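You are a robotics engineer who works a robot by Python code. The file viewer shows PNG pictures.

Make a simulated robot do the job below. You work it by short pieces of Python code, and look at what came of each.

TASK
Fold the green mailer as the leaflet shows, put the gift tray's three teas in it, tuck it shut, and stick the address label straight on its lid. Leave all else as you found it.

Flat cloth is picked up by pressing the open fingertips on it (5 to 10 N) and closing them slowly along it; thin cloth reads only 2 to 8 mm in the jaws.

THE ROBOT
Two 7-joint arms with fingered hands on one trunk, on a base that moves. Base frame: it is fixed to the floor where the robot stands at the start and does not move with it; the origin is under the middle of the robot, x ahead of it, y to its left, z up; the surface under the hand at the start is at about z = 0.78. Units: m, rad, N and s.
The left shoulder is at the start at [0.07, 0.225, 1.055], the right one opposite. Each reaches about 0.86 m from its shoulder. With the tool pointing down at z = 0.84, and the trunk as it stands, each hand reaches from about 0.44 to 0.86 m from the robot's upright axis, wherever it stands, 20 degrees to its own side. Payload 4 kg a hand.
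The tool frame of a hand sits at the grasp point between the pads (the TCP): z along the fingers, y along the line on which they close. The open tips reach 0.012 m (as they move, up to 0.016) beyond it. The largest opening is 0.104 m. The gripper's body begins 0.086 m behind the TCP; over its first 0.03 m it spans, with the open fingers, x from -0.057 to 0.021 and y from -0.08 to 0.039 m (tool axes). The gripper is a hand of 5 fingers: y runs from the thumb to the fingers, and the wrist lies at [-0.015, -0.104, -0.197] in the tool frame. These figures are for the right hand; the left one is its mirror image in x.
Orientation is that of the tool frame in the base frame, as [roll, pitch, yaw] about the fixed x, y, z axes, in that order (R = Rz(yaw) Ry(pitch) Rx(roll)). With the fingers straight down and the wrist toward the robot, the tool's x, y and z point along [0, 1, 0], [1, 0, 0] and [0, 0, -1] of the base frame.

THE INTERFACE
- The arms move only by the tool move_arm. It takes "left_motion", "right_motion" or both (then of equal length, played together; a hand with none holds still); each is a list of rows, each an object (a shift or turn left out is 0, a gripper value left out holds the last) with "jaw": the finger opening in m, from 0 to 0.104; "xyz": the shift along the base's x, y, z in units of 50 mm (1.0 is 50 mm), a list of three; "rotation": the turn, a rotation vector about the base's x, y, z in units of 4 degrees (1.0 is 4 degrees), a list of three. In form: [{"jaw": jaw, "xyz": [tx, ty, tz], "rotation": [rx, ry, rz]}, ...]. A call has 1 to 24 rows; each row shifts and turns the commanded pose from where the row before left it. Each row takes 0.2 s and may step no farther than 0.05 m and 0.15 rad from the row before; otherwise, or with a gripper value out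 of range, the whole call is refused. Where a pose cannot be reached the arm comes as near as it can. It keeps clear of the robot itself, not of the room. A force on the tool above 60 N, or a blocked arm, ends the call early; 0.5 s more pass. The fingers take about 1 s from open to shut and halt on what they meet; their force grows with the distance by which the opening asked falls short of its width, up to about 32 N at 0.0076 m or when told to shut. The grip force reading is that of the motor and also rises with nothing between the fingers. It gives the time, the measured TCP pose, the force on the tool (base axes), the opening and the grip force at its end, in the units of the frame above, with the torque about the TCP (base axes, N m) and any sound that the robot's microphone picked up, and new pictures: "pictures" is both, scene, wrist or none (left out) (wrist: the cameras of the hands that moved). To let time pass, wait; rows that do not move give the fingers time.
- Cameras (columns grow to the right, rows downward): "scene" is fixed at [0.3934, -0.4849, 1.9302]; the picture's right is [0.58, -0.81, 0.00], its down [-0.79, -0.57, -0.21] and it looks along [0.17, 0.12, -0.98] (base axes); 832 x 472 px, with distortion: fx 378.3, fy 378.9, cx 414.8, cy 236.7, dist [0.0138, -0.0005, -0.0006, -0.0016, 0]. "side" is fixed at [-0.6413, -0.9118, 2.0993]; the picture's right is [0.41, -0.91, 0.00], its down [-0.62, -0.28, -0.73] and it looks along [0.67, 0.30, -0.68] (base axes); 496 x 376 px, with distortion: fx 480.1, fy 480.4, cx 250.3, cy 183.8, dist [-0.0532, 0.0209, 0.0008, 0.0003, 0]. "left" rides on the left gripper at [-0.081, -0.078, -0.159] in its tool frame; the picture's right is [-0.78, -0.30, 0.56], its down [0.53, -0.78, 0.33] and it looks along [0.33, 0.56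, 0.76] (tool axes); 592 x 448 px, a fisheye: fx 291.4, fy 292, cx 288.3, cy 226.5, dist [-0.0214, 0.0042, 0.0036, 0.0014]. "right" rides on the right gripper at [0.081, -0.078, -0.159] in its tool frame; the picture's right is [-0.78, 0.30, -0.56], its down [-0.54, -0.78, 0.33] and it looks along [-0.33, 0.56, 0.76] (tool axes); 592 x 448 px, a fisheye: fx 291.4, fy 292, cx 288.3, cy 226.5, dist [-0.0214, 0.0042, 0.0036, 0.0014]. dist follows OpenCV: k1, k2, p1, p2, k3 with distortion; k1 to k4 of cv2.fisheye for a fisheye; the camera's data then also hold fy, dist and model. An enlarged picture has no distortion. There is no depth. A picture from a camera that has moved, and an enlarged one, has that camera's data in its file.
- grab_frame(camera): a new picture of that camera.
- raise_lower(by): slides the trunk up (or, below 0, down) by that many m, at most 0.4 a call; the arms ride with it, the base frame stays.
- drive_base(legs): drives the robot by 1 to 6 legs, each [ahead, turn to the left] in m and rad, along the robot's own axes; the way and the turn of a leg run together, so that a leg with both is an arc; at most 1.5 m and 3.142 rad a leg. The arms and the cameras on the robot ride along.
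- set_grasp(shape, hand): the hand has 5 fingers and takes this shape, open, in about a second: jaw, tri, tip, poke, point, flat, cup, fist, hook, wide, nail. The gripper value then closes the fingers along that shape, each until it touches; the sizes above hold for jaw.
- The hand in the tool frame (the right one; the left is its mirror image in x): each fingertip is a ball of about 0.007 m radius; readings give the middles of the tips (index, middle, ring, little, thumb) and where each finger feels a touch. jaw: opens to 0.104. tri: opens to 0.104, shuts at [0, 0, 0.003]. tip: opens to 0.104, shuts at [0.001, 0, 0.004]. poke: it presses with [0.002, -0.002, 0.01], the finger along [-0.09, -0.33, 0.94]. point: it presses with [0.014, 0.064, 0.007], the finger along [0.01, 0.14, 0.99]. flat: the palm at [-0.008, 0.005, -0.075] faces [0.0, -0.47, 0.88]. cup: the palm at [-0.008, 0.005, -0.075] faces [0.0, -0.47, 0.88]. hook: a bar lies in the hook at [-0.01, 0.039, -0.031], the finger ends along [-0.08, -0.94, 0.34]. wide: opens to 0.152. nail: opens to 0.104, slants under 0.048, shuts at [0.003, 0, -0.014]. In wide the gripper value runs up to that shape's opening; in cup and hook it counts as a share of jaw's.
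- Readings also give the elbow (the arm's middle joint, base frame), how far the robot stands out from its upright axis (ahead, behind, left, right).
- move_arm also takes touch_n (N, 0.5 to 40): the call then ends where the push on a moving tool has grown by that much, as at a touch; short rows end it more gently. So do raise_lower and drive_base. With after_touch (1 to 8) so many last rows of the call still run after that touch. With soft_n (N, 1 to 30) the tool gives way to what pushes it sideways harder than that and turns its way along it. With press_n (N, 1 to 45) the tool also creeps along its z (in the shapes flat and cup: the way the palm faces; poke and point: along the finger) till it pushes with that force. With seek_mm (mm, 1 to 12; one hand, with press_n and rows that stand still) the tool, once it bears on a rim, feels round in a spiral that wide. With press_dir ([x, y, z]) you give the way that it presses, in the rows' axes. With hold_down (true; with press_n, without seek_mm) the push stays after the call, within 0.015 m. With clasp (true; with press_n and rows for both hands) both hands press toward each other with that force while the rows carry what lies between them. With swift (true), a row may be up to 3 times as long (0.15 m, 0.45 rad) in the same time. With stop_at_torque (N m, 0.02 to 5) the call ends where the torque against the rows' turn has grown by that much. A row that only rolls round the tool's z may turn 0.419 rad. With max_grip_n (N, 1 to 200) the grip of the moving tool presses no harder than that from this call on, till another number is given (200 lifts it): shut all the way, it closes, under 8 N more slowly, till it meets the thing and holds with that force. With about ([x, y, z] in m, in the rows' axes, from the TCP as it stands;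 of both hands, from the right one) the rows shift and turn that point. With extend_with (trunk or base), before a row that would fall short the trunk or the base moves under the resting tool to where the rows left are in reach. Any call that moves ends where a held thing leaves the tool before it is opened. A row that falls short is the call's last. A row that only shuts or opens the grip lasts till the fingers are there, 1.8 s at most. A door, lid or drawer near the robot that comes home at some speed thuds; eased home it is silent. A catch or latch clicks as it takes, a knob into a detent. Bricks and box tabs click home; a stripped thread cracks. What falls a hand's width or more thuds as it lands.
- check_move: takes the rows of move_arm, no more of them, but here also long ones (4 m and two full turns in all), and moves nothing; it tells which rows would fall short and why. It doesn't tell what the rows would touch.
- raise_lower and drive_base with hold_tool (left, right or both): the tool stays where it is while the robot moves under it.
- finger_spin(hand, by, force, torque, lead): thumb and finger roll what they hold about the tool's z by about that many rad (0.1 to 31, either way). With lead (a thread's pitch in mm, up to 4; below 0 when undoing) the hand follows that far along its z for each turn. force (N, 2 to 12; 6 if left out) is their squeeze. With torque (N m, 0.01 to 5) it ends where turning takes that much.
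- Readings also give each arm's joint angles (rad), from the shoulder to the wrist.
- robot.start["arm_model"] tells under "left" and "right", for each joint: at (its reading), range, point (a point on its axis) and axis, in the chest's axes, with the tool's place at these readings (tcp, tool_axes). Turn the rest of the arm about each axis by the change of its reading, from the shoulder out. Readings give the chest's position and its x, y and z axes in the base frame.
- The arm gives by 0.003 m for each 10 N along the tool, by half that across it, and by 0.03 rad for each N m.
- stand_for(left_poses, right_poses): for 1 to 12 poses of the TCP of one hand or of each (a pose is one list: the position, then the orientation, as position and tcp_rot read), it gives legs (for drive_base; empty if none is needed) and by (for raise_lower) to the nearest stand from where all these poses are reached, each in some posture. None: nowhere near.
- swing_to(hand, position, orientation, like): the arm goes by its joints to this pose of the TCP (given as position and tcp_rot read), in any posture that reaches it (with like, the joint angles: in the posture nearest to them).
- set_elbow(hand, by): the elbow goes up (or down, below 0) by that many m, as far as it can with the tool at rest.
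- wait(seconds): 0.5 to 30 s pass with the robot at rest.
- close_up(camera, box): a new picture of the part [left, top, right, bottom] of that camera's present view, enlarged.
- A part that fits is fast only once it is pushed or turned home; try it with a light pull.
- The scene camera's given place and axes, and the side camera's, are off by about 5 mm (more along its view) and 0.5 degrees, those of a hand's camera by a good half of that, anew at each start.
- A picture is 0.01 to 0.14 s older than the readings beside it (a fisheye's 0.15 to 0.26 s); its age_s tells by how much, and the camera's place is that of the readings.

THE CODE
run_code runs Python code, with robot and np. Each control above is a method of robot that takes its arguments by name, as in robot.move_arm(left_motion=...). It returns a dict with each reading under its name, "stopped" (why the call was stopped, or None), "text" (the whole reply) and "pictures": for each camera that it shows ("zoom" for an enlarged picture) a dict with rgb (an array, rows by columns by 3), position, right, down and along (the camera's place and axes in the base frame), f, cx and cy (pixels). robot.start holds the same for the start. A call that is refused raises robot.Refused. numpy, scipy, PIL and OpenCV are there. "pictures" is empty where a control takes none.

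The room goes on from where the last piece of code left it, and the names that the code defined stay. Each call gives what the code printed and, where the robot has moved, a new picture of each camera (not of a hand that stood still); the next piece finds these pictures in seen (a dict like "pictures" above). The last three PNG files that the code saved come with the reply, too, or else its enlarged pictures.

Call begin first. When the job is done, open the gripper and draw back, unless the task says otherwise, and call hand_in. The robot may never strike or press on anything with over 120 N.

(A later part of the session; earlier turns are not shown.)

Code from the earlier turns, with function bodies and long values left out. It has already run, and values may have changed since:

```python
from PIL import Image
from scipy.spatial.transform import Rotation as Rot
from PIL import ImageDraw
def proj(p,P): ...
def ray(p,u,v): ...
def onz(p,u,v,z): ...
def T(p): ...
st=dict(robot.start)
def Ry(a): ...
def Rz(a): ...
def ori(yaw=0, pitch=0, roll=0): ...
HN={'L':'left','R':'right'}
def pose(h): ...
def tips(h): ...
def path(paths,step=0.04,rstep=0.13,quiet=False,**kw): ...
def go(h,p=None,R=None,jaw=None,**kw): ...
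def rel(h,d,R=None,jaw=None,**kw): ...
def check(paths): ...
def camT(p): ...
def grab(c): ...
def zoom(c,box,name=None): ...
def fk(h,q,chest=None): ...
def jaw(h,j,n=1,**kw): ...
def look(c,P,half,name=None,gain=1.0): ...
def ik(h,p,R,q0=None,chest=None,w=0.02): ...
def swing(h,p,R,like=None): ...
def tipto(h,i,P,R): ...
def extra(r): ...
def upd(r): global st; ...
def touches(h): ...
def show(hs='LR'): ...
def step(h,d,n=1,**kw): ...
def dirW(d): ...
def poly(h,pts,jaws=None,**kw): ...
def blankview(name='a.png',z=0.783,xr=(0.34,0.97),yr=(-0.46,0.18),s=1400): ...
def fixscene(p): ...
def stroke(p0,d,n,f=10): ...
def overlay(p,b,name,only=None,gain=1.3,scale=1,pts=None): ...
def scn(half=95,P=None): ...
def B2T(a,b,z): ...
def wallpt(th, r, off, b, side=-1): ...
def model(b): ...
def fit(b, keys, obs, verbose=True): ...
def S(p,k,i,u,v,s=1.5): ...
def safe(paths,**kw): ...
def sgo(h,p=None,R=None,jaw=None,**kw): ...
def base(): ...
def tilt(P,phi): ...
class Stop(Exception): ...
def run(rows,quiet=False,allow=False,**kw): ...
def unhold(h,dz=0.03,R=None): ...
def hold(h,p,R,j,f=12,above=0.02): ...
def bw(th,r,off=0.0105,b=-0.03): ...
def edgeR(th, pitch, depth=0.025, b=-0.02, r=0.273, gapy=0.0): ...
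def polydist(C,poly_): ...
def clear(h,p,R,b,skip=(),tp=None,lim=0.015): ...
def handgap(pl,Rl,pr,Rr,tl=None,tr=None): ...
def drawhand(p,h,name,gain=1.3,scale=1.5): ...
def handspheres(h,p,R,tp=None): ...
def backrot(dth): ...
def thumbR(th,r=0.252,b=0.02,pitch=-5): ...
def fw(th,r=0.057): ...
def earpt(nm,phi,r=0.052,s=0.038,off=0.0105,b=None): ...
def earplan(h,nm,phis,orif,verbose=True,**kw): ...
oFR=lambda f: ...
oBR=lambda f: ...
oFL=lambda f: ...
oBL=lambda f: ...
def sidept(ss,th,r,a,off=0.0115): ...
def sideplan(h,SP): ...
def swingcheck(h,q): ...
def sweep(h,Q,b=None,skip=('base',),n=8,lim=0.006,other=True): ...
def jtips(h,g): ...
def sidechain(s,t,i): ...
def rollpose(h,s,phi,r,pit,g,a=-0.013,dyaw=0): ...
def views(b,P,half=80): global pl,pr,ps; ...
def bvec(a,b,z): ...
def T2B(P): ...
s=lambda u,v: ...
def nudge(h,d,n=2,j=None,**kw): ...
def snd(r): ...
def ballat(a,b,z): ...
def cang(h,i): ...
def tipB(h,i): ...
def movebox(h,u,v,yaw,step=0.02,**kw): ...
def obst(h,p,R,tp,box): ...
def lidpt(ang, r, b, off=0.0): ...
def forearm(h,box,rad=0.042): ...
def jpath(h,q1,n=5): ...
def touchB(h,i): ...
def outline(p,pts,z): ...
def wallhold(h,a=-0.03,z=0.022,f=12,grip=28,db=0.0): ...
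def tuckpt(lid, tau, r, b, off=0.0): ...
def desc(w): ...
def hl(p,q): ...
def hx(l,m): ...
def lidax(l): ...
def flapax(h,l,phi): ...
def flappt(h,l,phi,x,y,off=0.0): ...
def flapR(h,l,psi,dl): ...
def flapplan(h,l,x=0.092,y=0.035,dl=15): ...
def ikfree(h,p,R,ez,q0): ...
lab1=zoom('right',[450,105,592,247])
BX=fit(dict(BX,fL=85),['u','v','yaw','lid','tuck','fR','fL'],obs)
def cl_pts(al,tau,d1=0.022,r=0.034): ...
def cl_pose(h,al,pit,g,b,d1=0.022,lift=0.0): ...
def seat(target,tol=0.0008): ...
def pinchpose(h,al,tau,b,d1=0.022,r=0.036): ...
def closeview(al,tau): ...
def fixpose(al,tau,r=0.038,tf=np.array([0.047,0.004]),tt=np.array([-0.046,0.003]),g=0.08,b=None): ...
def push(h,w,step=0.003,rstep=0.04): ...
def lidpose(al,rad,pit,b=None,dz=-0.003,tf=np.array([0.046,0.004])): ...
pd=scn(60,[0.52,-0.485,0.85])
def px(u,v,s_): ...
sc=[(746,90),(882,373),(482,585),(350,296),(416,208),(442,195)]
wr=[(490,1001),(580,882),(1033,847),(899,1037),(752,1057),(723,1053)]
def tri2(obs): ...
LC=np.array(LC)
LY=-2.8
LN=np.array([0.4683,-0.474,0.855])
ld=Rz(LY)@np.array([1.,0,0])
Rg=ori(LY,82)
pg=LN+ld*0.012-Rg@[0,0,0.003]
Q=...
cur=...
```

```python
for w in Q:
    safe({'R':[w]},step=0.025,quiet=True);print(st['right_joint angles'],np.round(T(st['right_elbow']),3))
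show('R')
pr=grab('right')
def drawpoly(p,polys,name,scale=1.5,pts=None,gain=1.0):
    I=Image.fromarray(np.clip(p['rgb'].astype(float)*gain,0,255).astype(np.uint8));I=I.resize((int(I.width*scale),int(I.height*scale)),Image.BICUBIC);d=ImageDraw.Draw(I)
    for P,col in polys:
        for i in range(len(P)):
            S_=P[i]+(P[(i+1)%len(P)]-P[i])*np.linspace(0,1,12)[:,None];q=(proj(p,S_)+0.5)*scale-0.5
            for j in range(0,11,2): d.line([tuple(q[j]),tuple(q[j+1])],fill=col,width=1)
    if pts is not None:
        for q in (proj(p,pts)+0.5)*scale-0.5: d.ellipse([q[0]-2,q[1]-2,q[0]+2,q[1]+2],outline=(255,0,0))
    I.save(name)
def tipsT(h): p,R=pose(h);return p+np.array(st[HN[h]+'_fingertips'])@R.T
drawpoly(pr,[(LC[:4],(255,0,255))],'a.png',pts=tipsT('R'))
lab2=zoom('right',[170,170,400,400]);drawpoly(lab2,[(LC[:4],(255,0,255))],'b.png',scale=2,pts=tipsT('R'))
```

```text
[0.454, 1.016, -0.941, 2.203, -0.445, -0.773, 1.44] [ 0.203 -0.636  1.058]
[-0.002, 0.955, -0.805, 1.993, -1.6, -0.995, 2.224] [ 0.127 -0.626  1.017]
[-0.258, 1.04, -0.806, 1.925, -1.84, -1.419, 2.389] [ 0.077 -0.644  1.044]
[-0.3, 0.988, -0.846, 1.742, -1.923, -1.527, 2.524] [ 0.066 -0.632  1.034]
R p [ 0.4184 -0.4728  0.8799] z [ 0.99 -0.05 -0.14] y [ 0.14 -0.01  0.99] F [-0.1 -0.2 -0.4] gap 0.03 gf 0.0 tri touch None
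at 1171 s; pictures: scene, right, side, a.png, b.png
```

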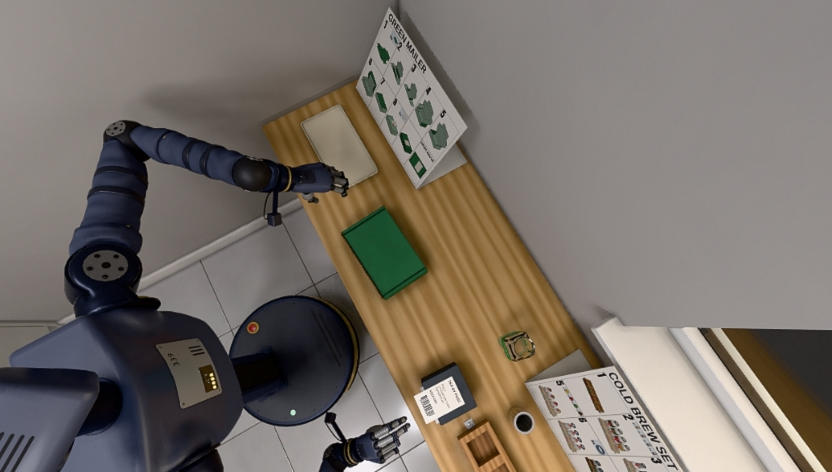

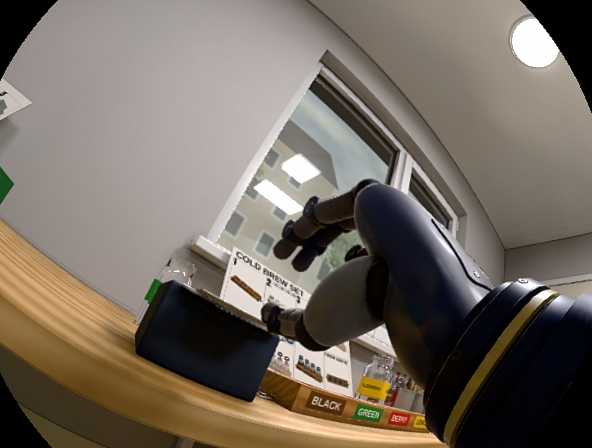

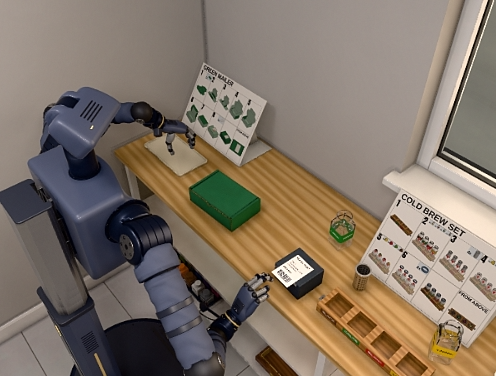

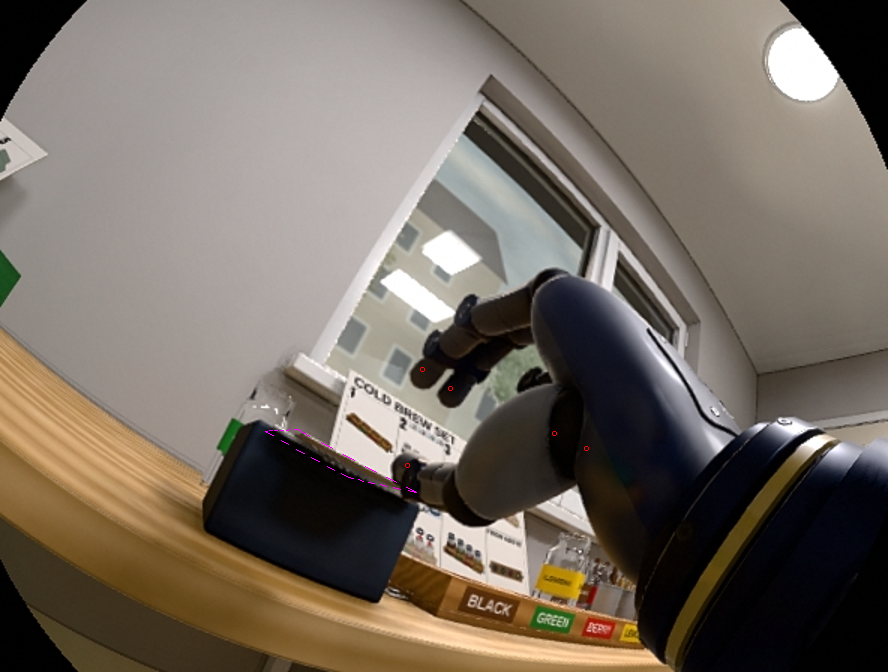

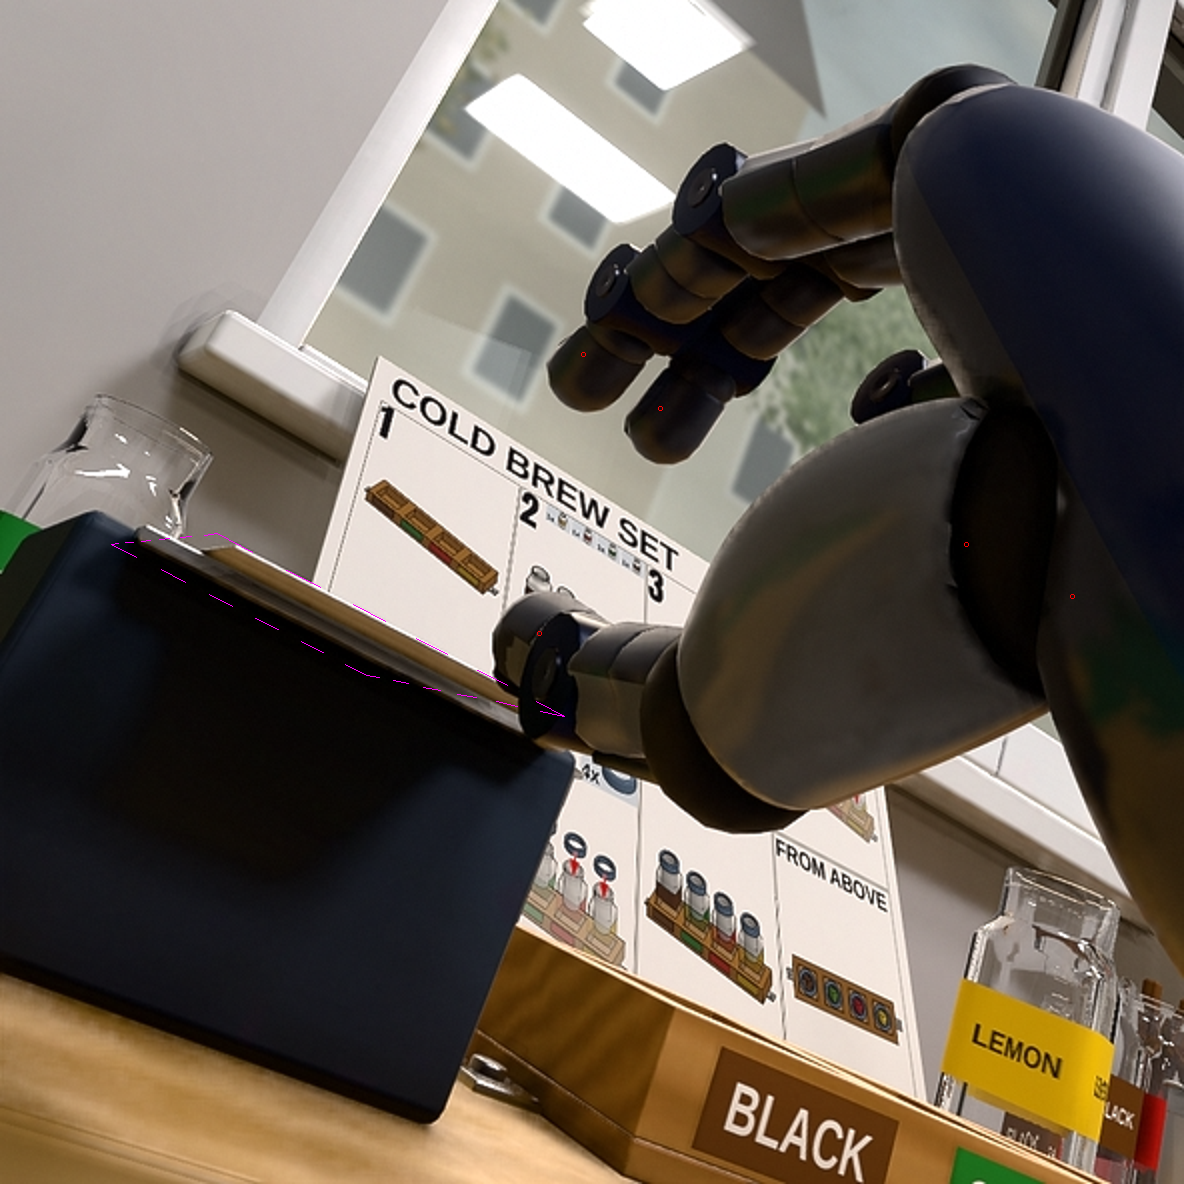

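```python
X,e=tri2([(pd,px(350,296,1.5)),(lab2,px(232+6,546-12,2))]);print(X,e)
LS=np.array([onz(pd,*px(*q,1.5),0.856) for q in sc]);print(np.round(LS,4))
print(np.linalg.norm(LS[0]-LS[1]),np.linalg.norm(LS[1]-LS[2]),np.degrees(np.arctan2(*(LS[0]+LS[1]-LS[2]-LS[3])[1::-1])))
jaw('R',0.012,max_grip_n=12);print(st['right_fingertips'])
jaw('R',0.0);print(st['right_fingertips'])
r=upd(robot.wait(seconds=0.7));show('R');print(st['right_fingertips'])
z_=zoom('right',[220,200,380,360]);Image.fromarray(np.clip(z_['rgb']*1.8,0,255).astype(np.uint8)).save('a.png')
jaw('R',0.026);print(st['right_fingertips'])
```

```text
[ 0.46751594 -0.43755484  0.85583706] [0.8, 0.8]
[[ 0.5813 -0.4436  0.856 ]
 [ 0.5767 -0.5194  0.856 ]
 [ 0.4632 -0.5125  0.856 ]
 [ 0.4678 -0.4367  0.856 ]
 [ 0.4929 -0.4266  0.856 ]
 [ 0.5003 -0.4272  0.856 ]]
0.07590098882972596 0.11368367759944527 -3.4586036410050025
R p [ 0.4184 -0.4729  0.8798] z [ 0.99 -0.05 -0.14] y [ 0.14 -0.01  0.99] F [-0.6  0.1  0.1] gap 0.0112 gf 0.0 tri touch None
[[0.0082, 0.0082, 0.0023], [-0.0093, 0.0081, 0.002], [-0.025, -0.0074, -0.0587], [-0.0358, -0.0077, -0.0642], [0.0013, -0.0038, -0.0004]]
R p [ 0.4185 -0.4728  0.8798] z [ 0.99 -0.05 -0.14] y [ 0.14 -0.01  0.99] F [-0.1 -0.7  0. ] gap 0.0 gf 12.4 tri touch None
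[[0.0092, 0.0035, 0.0037], [-0.0095, 0.0049, 0.0026], [-0.0254, -0.0074, -0.0562], [-0.0358, -0.0077, -0.0642], [-0.0004, -0.0035, 0.0025]]
R p [ 0.4185 -0.4728  0.8798] z [ 0.99 -0.05 -0.14] y [ 0.14 -0.01  0.99] F [-0.5 -0.2  0. ] gap 0.0 gf 12.2 tri touch None
[[0.0092, 0.0035, 0.0037], [-0.0081, 0.003, 0.0038], [-0.0256, -0.0059, -0.0633], [-0.0362, -0.0064, -0.0695], [0.0001, -0.0031, 0.0017]]
R p [ 0.4185 -0.4728  0.8798] z [ 0.99 -0.05 -0.14] y [ 0.14 -0.01  0.99] F [-0.3 -0.5 -0.6] gap 0.0272 gf 0.0 tri touch None
[[0.0087, 0.0203, 0.0043], [-0.0082, 0.0202, 0.0043], [-0.0245, -0.0065, -0.0556], [-0.0358, -0.0083, -0.0619], [-0.0005, -0.0221, 0.0034]]
at 1176 s; pictures: scene, right, side, a.png
```

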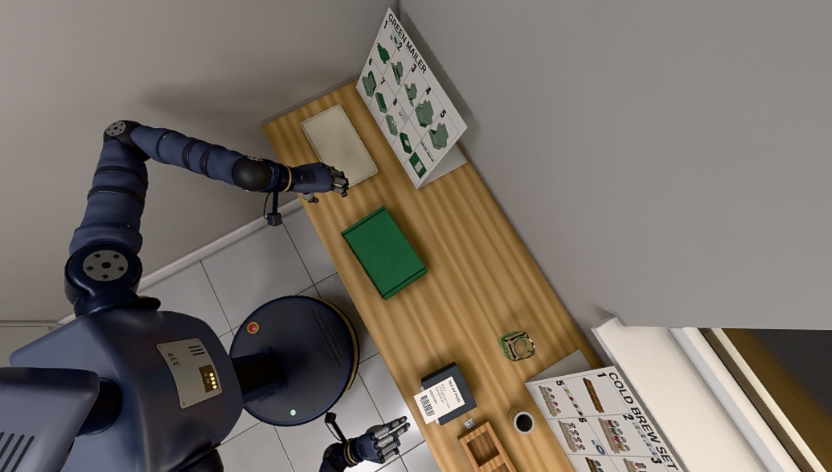

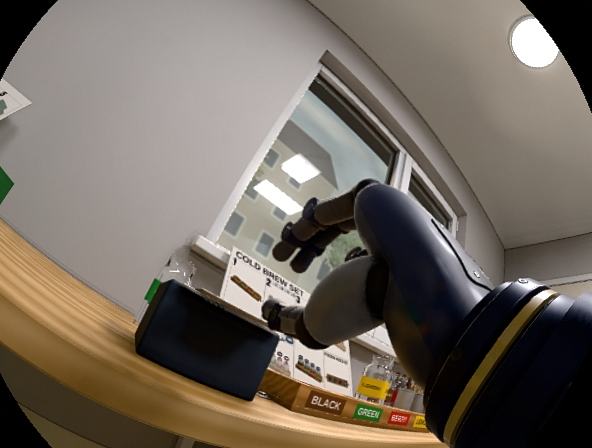

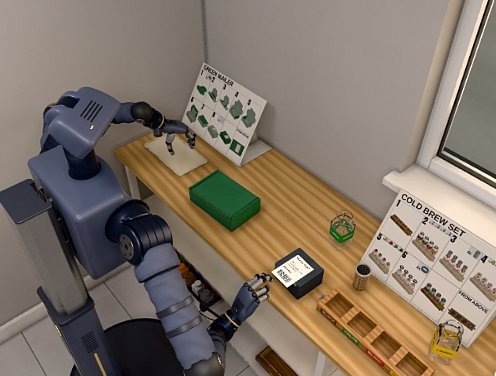

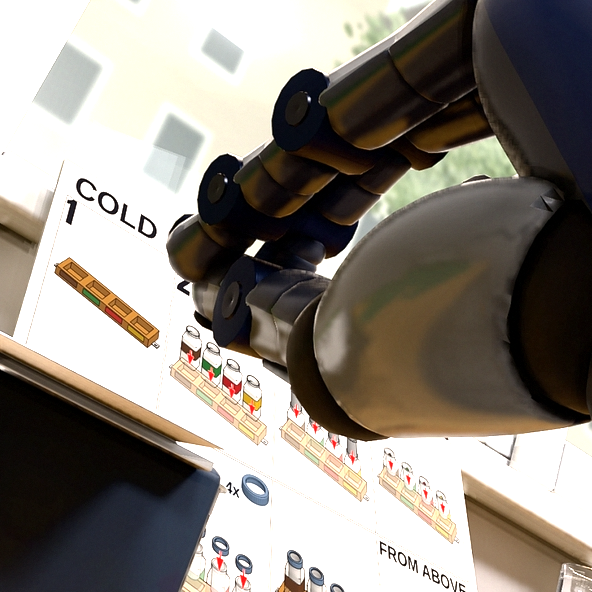

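```python
LY=-3.4;ld=Rz(LY)@np.array([1.,0,0]);LN=np.array([0.4655,-0.4748,0.856])
Rg=ori(LY,85);pg=LN+ld*0.013-Rg@[0,0,0.003]
safe({'R':[(pg-ld*0.035,Rg)]},step=0.015)
safe({'R':[(pg,Rg)]},step=0.008,touch_n=3);print(np.round(tipsT('R'),4),st['right_joint angles'])
lab2=zoom('right',[170,170,400,400]);drawpoly(lab2,[(LS[:4],(255,0,255))],'b.png',scale=1.5,pts=tipsT('R'),gain=1.5)
pd2=scn(45,[0.50,-0.475,0.855]);drawpoly(pd2,[(LS[:4],(255,0,255))],'a.png',scale=1.5,pts=tipsT('R'))
p2=look('side',[0.49,-0.475,0.855],35,'c.png')
```

```text
R p [ 0.4396 -0.4715  0.857 ] z [ 0.99 -0.05 -0.09] y [ 0.09 -0.01  1.  ] F [ 0.2 -0.7  0.7] gap 0.0273 gf 0.1 tri touch None
R p [ 0.4751 -0.477   0.8555] z [ 0.99 -0.06 -0.08] y [ 0.08 -0.    1.  ] F [ 0.6 -0.6 -0.1] gap 0.0273 gf 0.0 tri touch None
[[ 0.4816 -0.4687  0.8754]
 [ 0.4805 -0.4855  0.8753]
 [ 0.4189 -0.4987  0.8534]
 [ 0.4106 -0.5088  0.8523]
 [ 0.4767 -0.4776  0.8332]] [-0.127, 0.848, -0.846, 1.501, -1.962, -1.48, 2.632]
at 1180 s; pictures: scene, right, side, b.png, a.png, c.png
```

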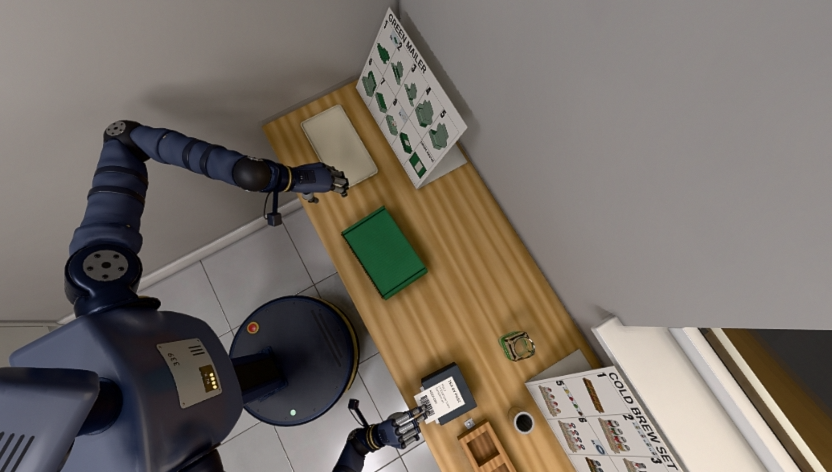

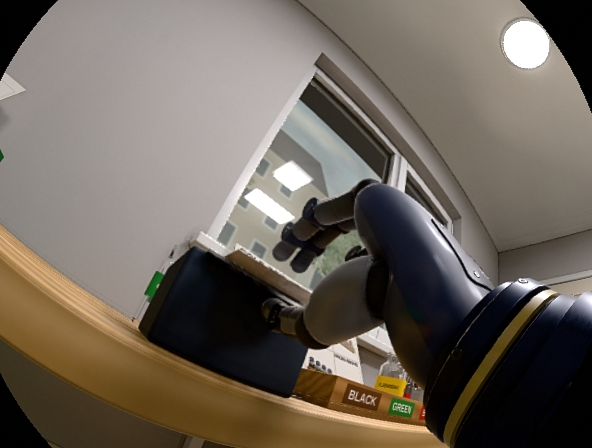

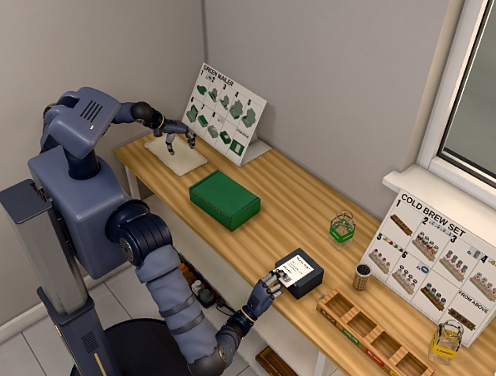

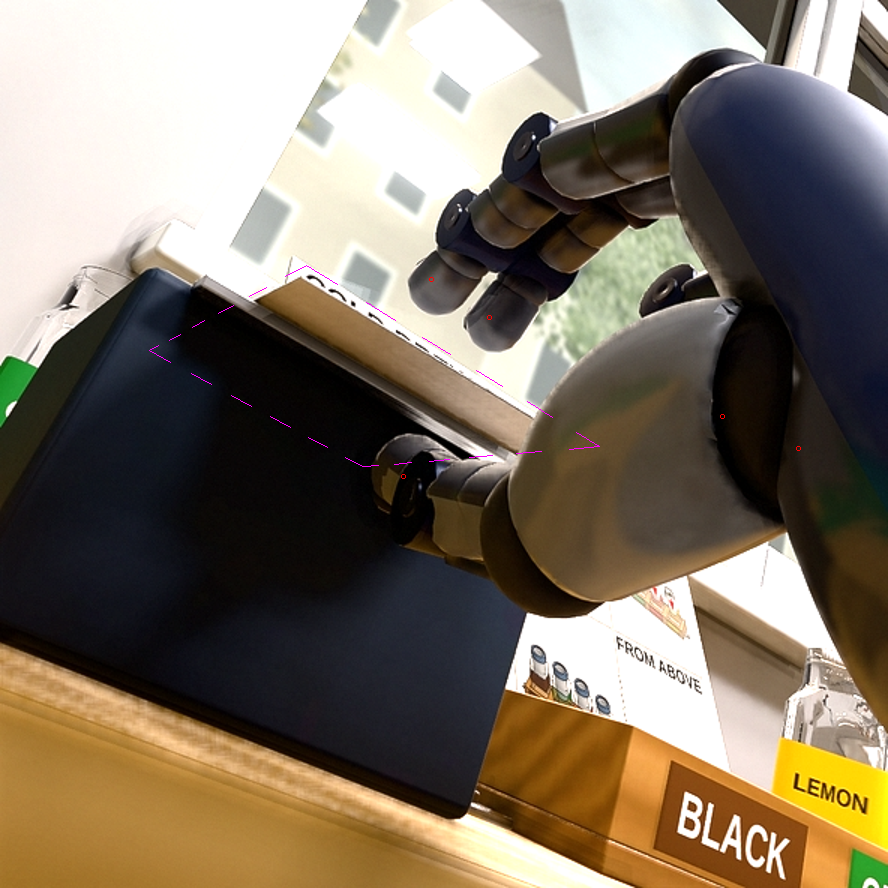

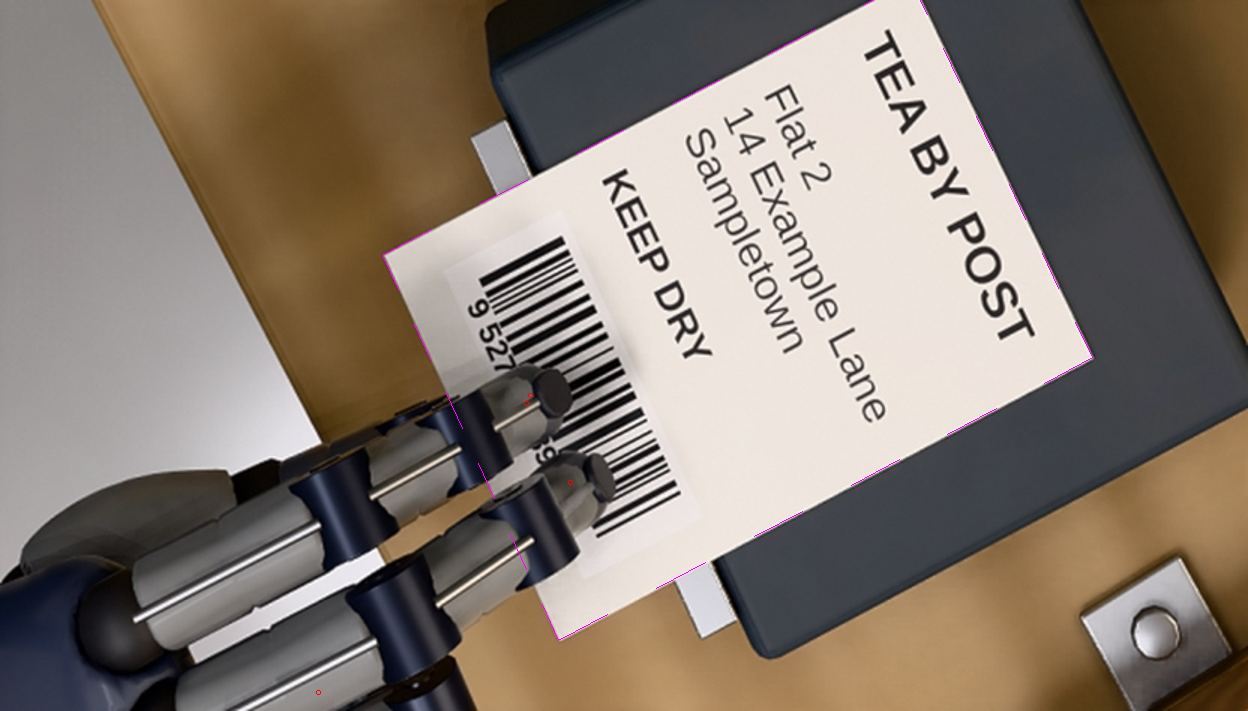

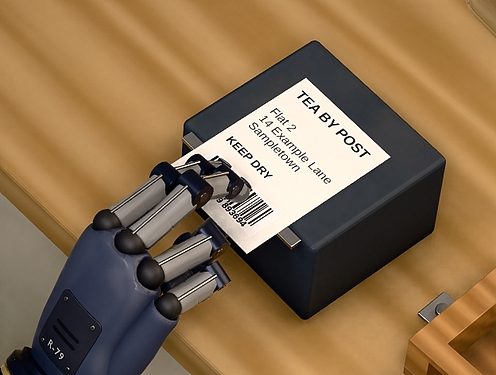

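```python
jaw('R',0.014);r=jaw('R',0.0,max_grip_n=12)
r=upd(robot.wait(seconds=0.6));show('R');print(st['right_fingertips'])
lab2=zoom('right',[170,170,400,400]);drawpoly(lab2,[(LS[:4],(255,0,255))],'b.png',scale=1.5,pts=tipsT('R'),gain=1.5)
pd2=scn(45,[0.51,-0.475,0.855]);drawpoly(pd2,[(LS[:4],(255,0,255))],'a.png',scale=1.5,pts=tipsT('R'))
p2=look('side',[0.49,-0.475,0.855],35,'c.png')
```

```text
R p [ 0.4747 -0.4769  0.8553] z [ 0.99 -0.06 -0.08] y [ 0.08 -0.    1.  ] F [ 0.4 -0.8  0.9] gap 0.0116 gf 0.0 tri touch None
R p [ 0.4754 -0.4767  0.8554] z [ 1.   -0.06 -0.08] y [ 0.08 -0.    1.  ] F [ 0.7  0.3 -0.5] gap 0.0 gf 12.1 tri touch [[0.0076, 0.0004, 0.0055], [-0.009, -0.0002, 0.0028], None, None, [-0.0003, -0.0003, 0.0014]]
R p [ 0.4752 -0.4766  0.8554] z [ 0.99 -0.06 -0.08] y [ 0.08 -0.    1.  ] F [0.9 0.3 0.5] gap 0.0 gf 12.3 tri touch [[0.0078, -0.0009, 0.0052], [-0.0093, -0.0005, 0.0044], None, None, [-0.0003, 0.0002, 0.0021]]
[[0.008, 0.0056, 0.0035], [-0.0094, 0.0056, 0.0031], [-0.0256, -0.0064, -0.0639], [-0.0359, -0.0071, -0.0696], [-0.0001, -0.006, 0.0025]]
at 1183 s; pictures: scene, right, side, b.png, a.png, c.png
```

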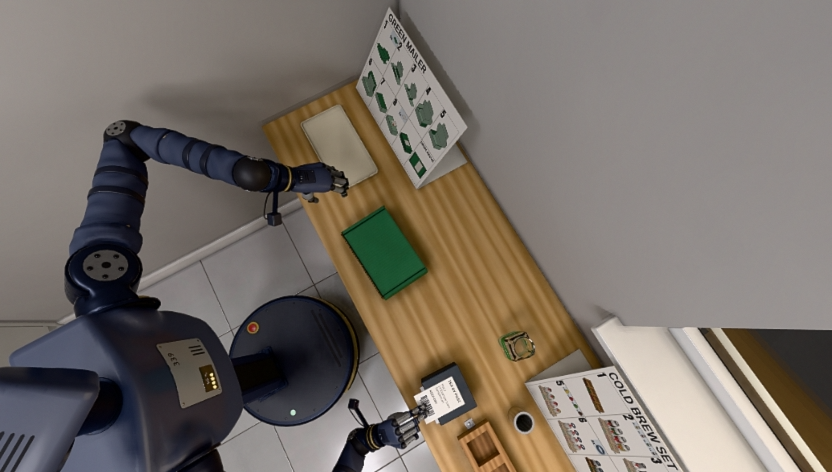

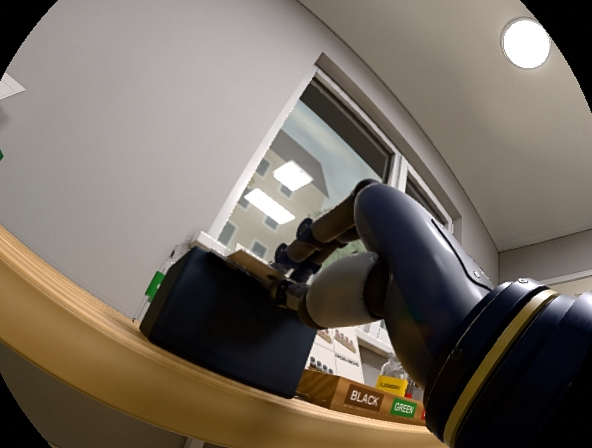

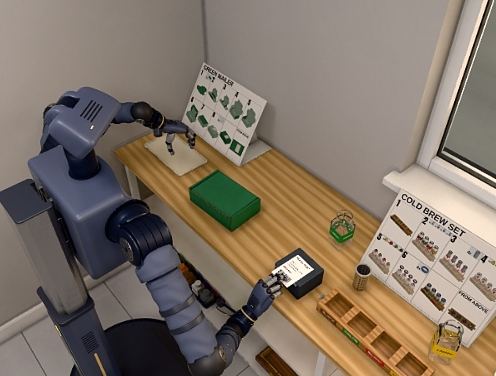

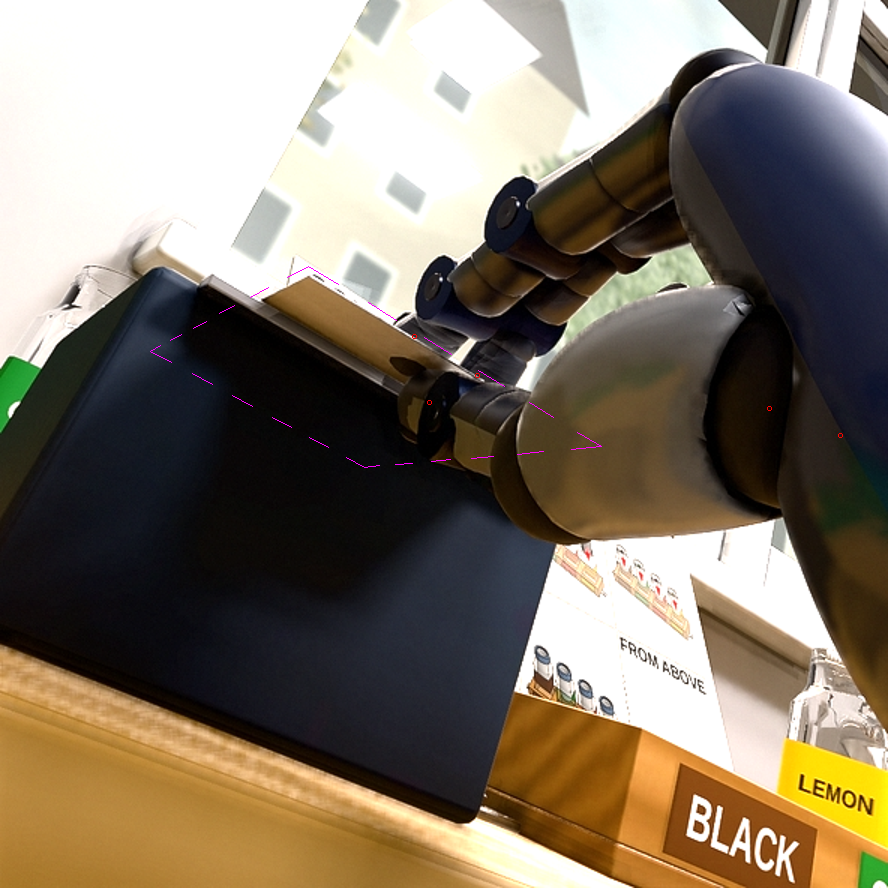

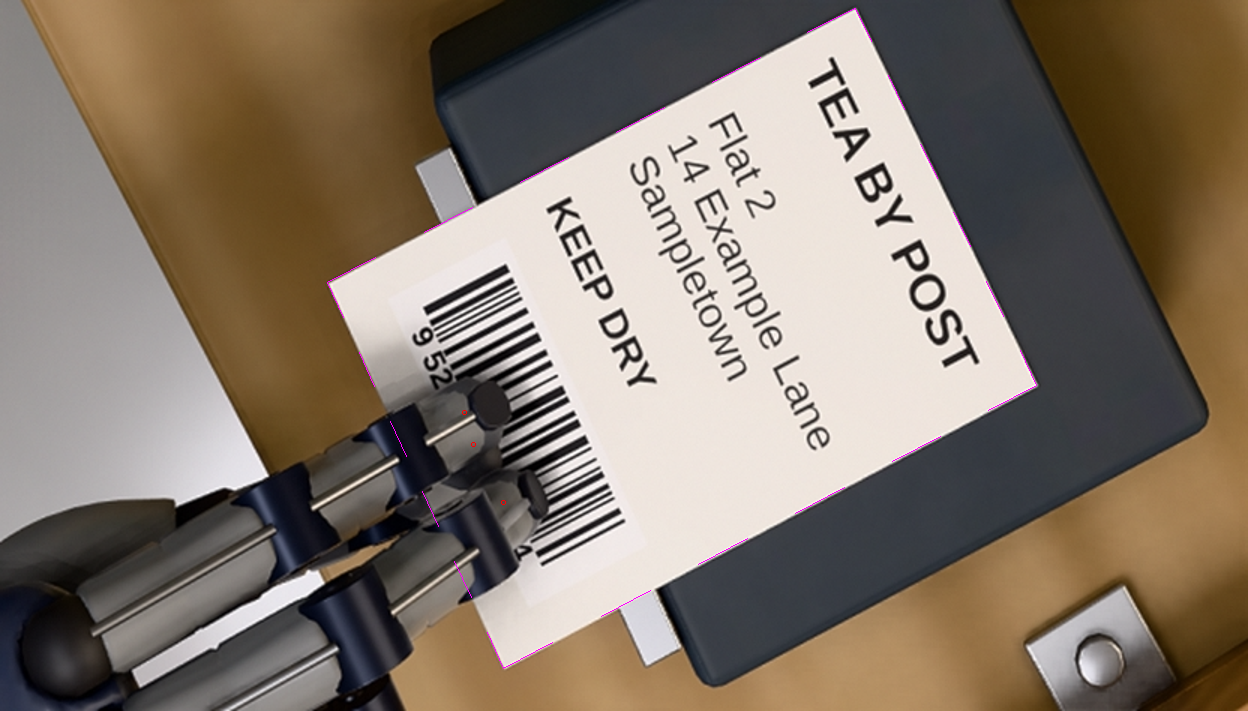

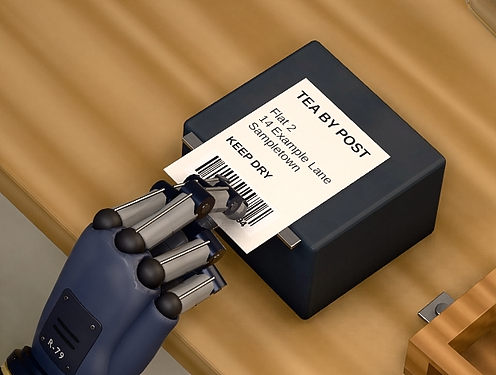

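```python
for k in range(2):
    r=nudge('R',[0,0,0.004],n=2,allow=True);print(r['stopped'])
lab2=zoom('right',[170,170,400,400]);drawpoly(lab2,[(LS[:4],(255,0,255))],'b.png',scale=1.5,pts=tipsT('R'),gain=1.5)
pd2=scn(45,[0.51,-0.475,0.855]);drawpoly(pd2,[(LS[:4],(255,0,255))],'a.png',scale=1.5,pts=tipsT('R'))
p2=look('side',[0.49,-0.475,0.855],35,'c.png')
```

```text
R p [ 0.4749 -0.4761  0.8592] z [ 0.99 -0.06 -0.08] y [ 0.08 -0.01  1.  ] F [-0.5 -0.3 -1.1] gap 0.0 gf 11.6 tri touch [[0.0083, 0.001, 0.0054], [-0.0086, -0.0003, 0.0022], None, None, [0.0001, 0.0001, 0.0027]]
None
R p [ 0.4747 -0.476   0.8634] z [ 0.99 -0.06 -0.08] y [ 0.08 -0.    1.  ] F [-0.6 -0.1 -1.1] gap 0.0 gf 11.8 tri touch [[0.0076, -0.0006, 0.0035], [-0.009, 0.0003, 0.003], None, None, [-0.0002, 0.0, 0.0031]]
None
at 1184 s; pictures: scene, right, side, b.png, a.png, c.png
```

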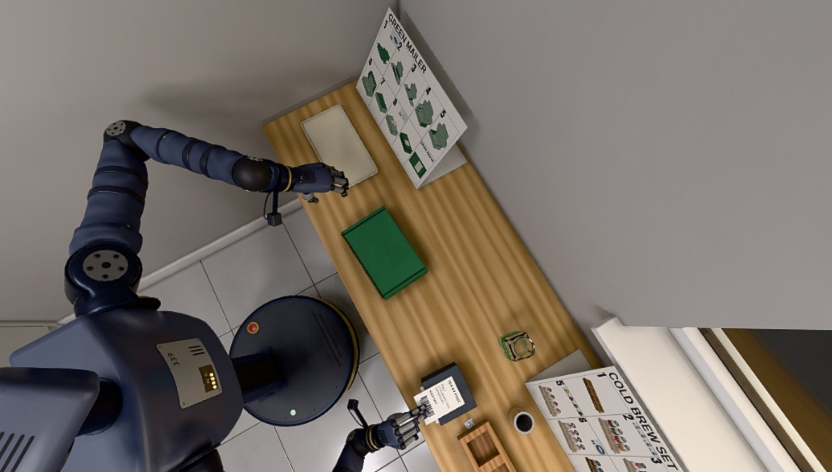

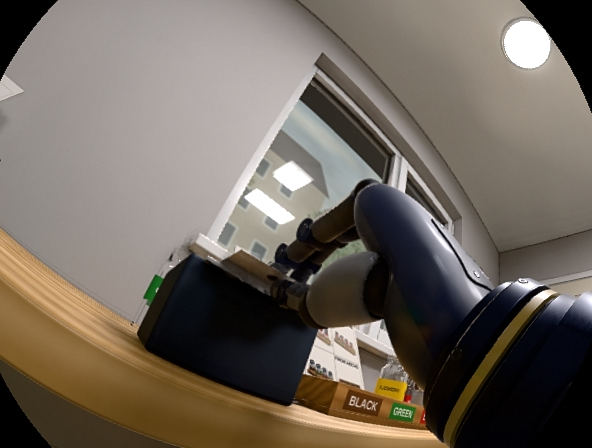

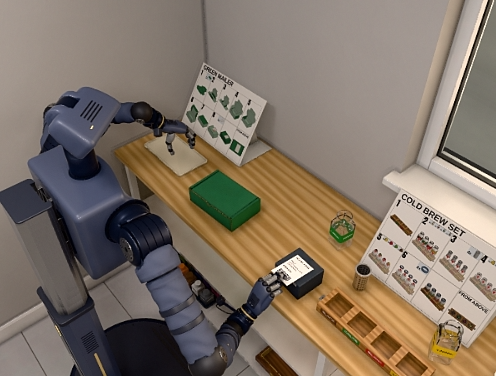

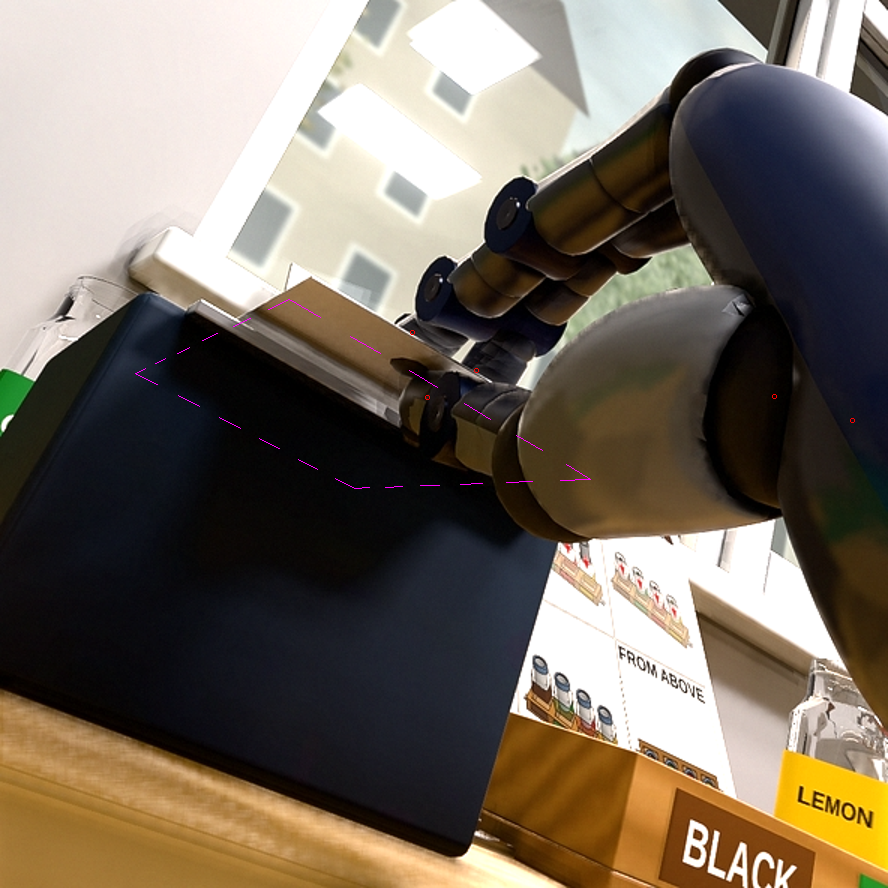

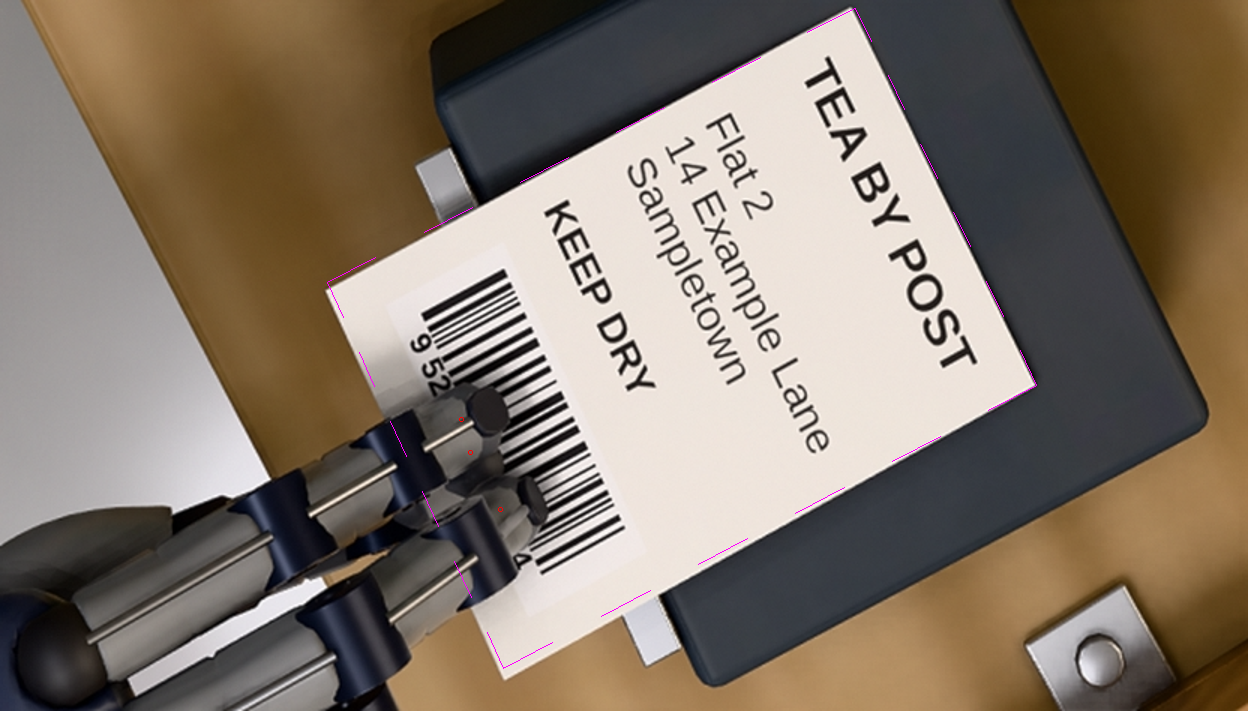

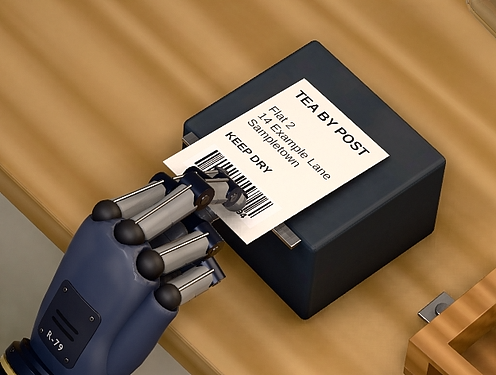

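```python
for k in range(4):
    r=nudge('R',[0,0,0.007],n=1,allow=True);print(r['stopped'])
lab2=zoom('right',[170,170,400,400]);drawpoly(lab2,[(LS[:4],(255,0,255))],'b.png',scale=1.5,pts=tipsT('R'),gain=1.5)
pd2=scn(45,[0.51,-0.475,0.855]);drawpoly(pd2,[(LS[:4],(255,0,255))],'a.png',scale=1.5,pts=tipsT('R'))
p2=look('side',[0.49,-0.475,0.865],35,'c.png')
```

```text
R p [ 0.4744 -0.4755  0.87  ] z [ 0.99 -0.06 -0.08] y [ 0.08 -0.    1.  ] F [0.7 0.4 0.3] gap 0.0 gf 12.1 tri touch [[0.0087, -0.0005, 0.0042], [-0.009, 0.0002, 0.003], None, None, [-0.0001, -0.0001, 0.003]]
None
R p [ 0.4753 -0.4771  0.8778] z [ 0.99 -0.06 -0.08] y [ 0.08 -0.01  1.  ] F [ 0.8 -0.2 -0.5] gap 0.0 gf 11.7 tri touch [[0.0088, 0.0006, 0.0049], [-0.009, 0.0002, 0.0027], None, None, [0.0006, -0.0008, 0.0031]]
None
R p [ 0.4748 -0.4766  0.8847] z [ 0.99 -0.06 -0.08] y [ 0.08 -0.    1.  ] F [ 0.9 -0.2 -0.7] gap 0.0 gf 11.4 tri touch [[0.0081, -0.0003, 0.0041], [-0.0087, 0.0003, 0.0027], None, None, [0.0008, 0.0002, 0.0028]]
None
R p [ 0.4746 -0.476   0.8917] z [ 1.   -0.06 -0.08] y [ 0.08 -0.    1.  ] F [-0.1  0.9  0.5] gap 0.0 gf 12.1 tri touch [[0.0081, 0.0, 0.0041], [-0.0092, 0.0002, 0.0037], None, None, [0.0, 0.0005, 0.0027]]
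None
at 1186 s; pictures: scene, right, side, b.png, a.png, c.png
```

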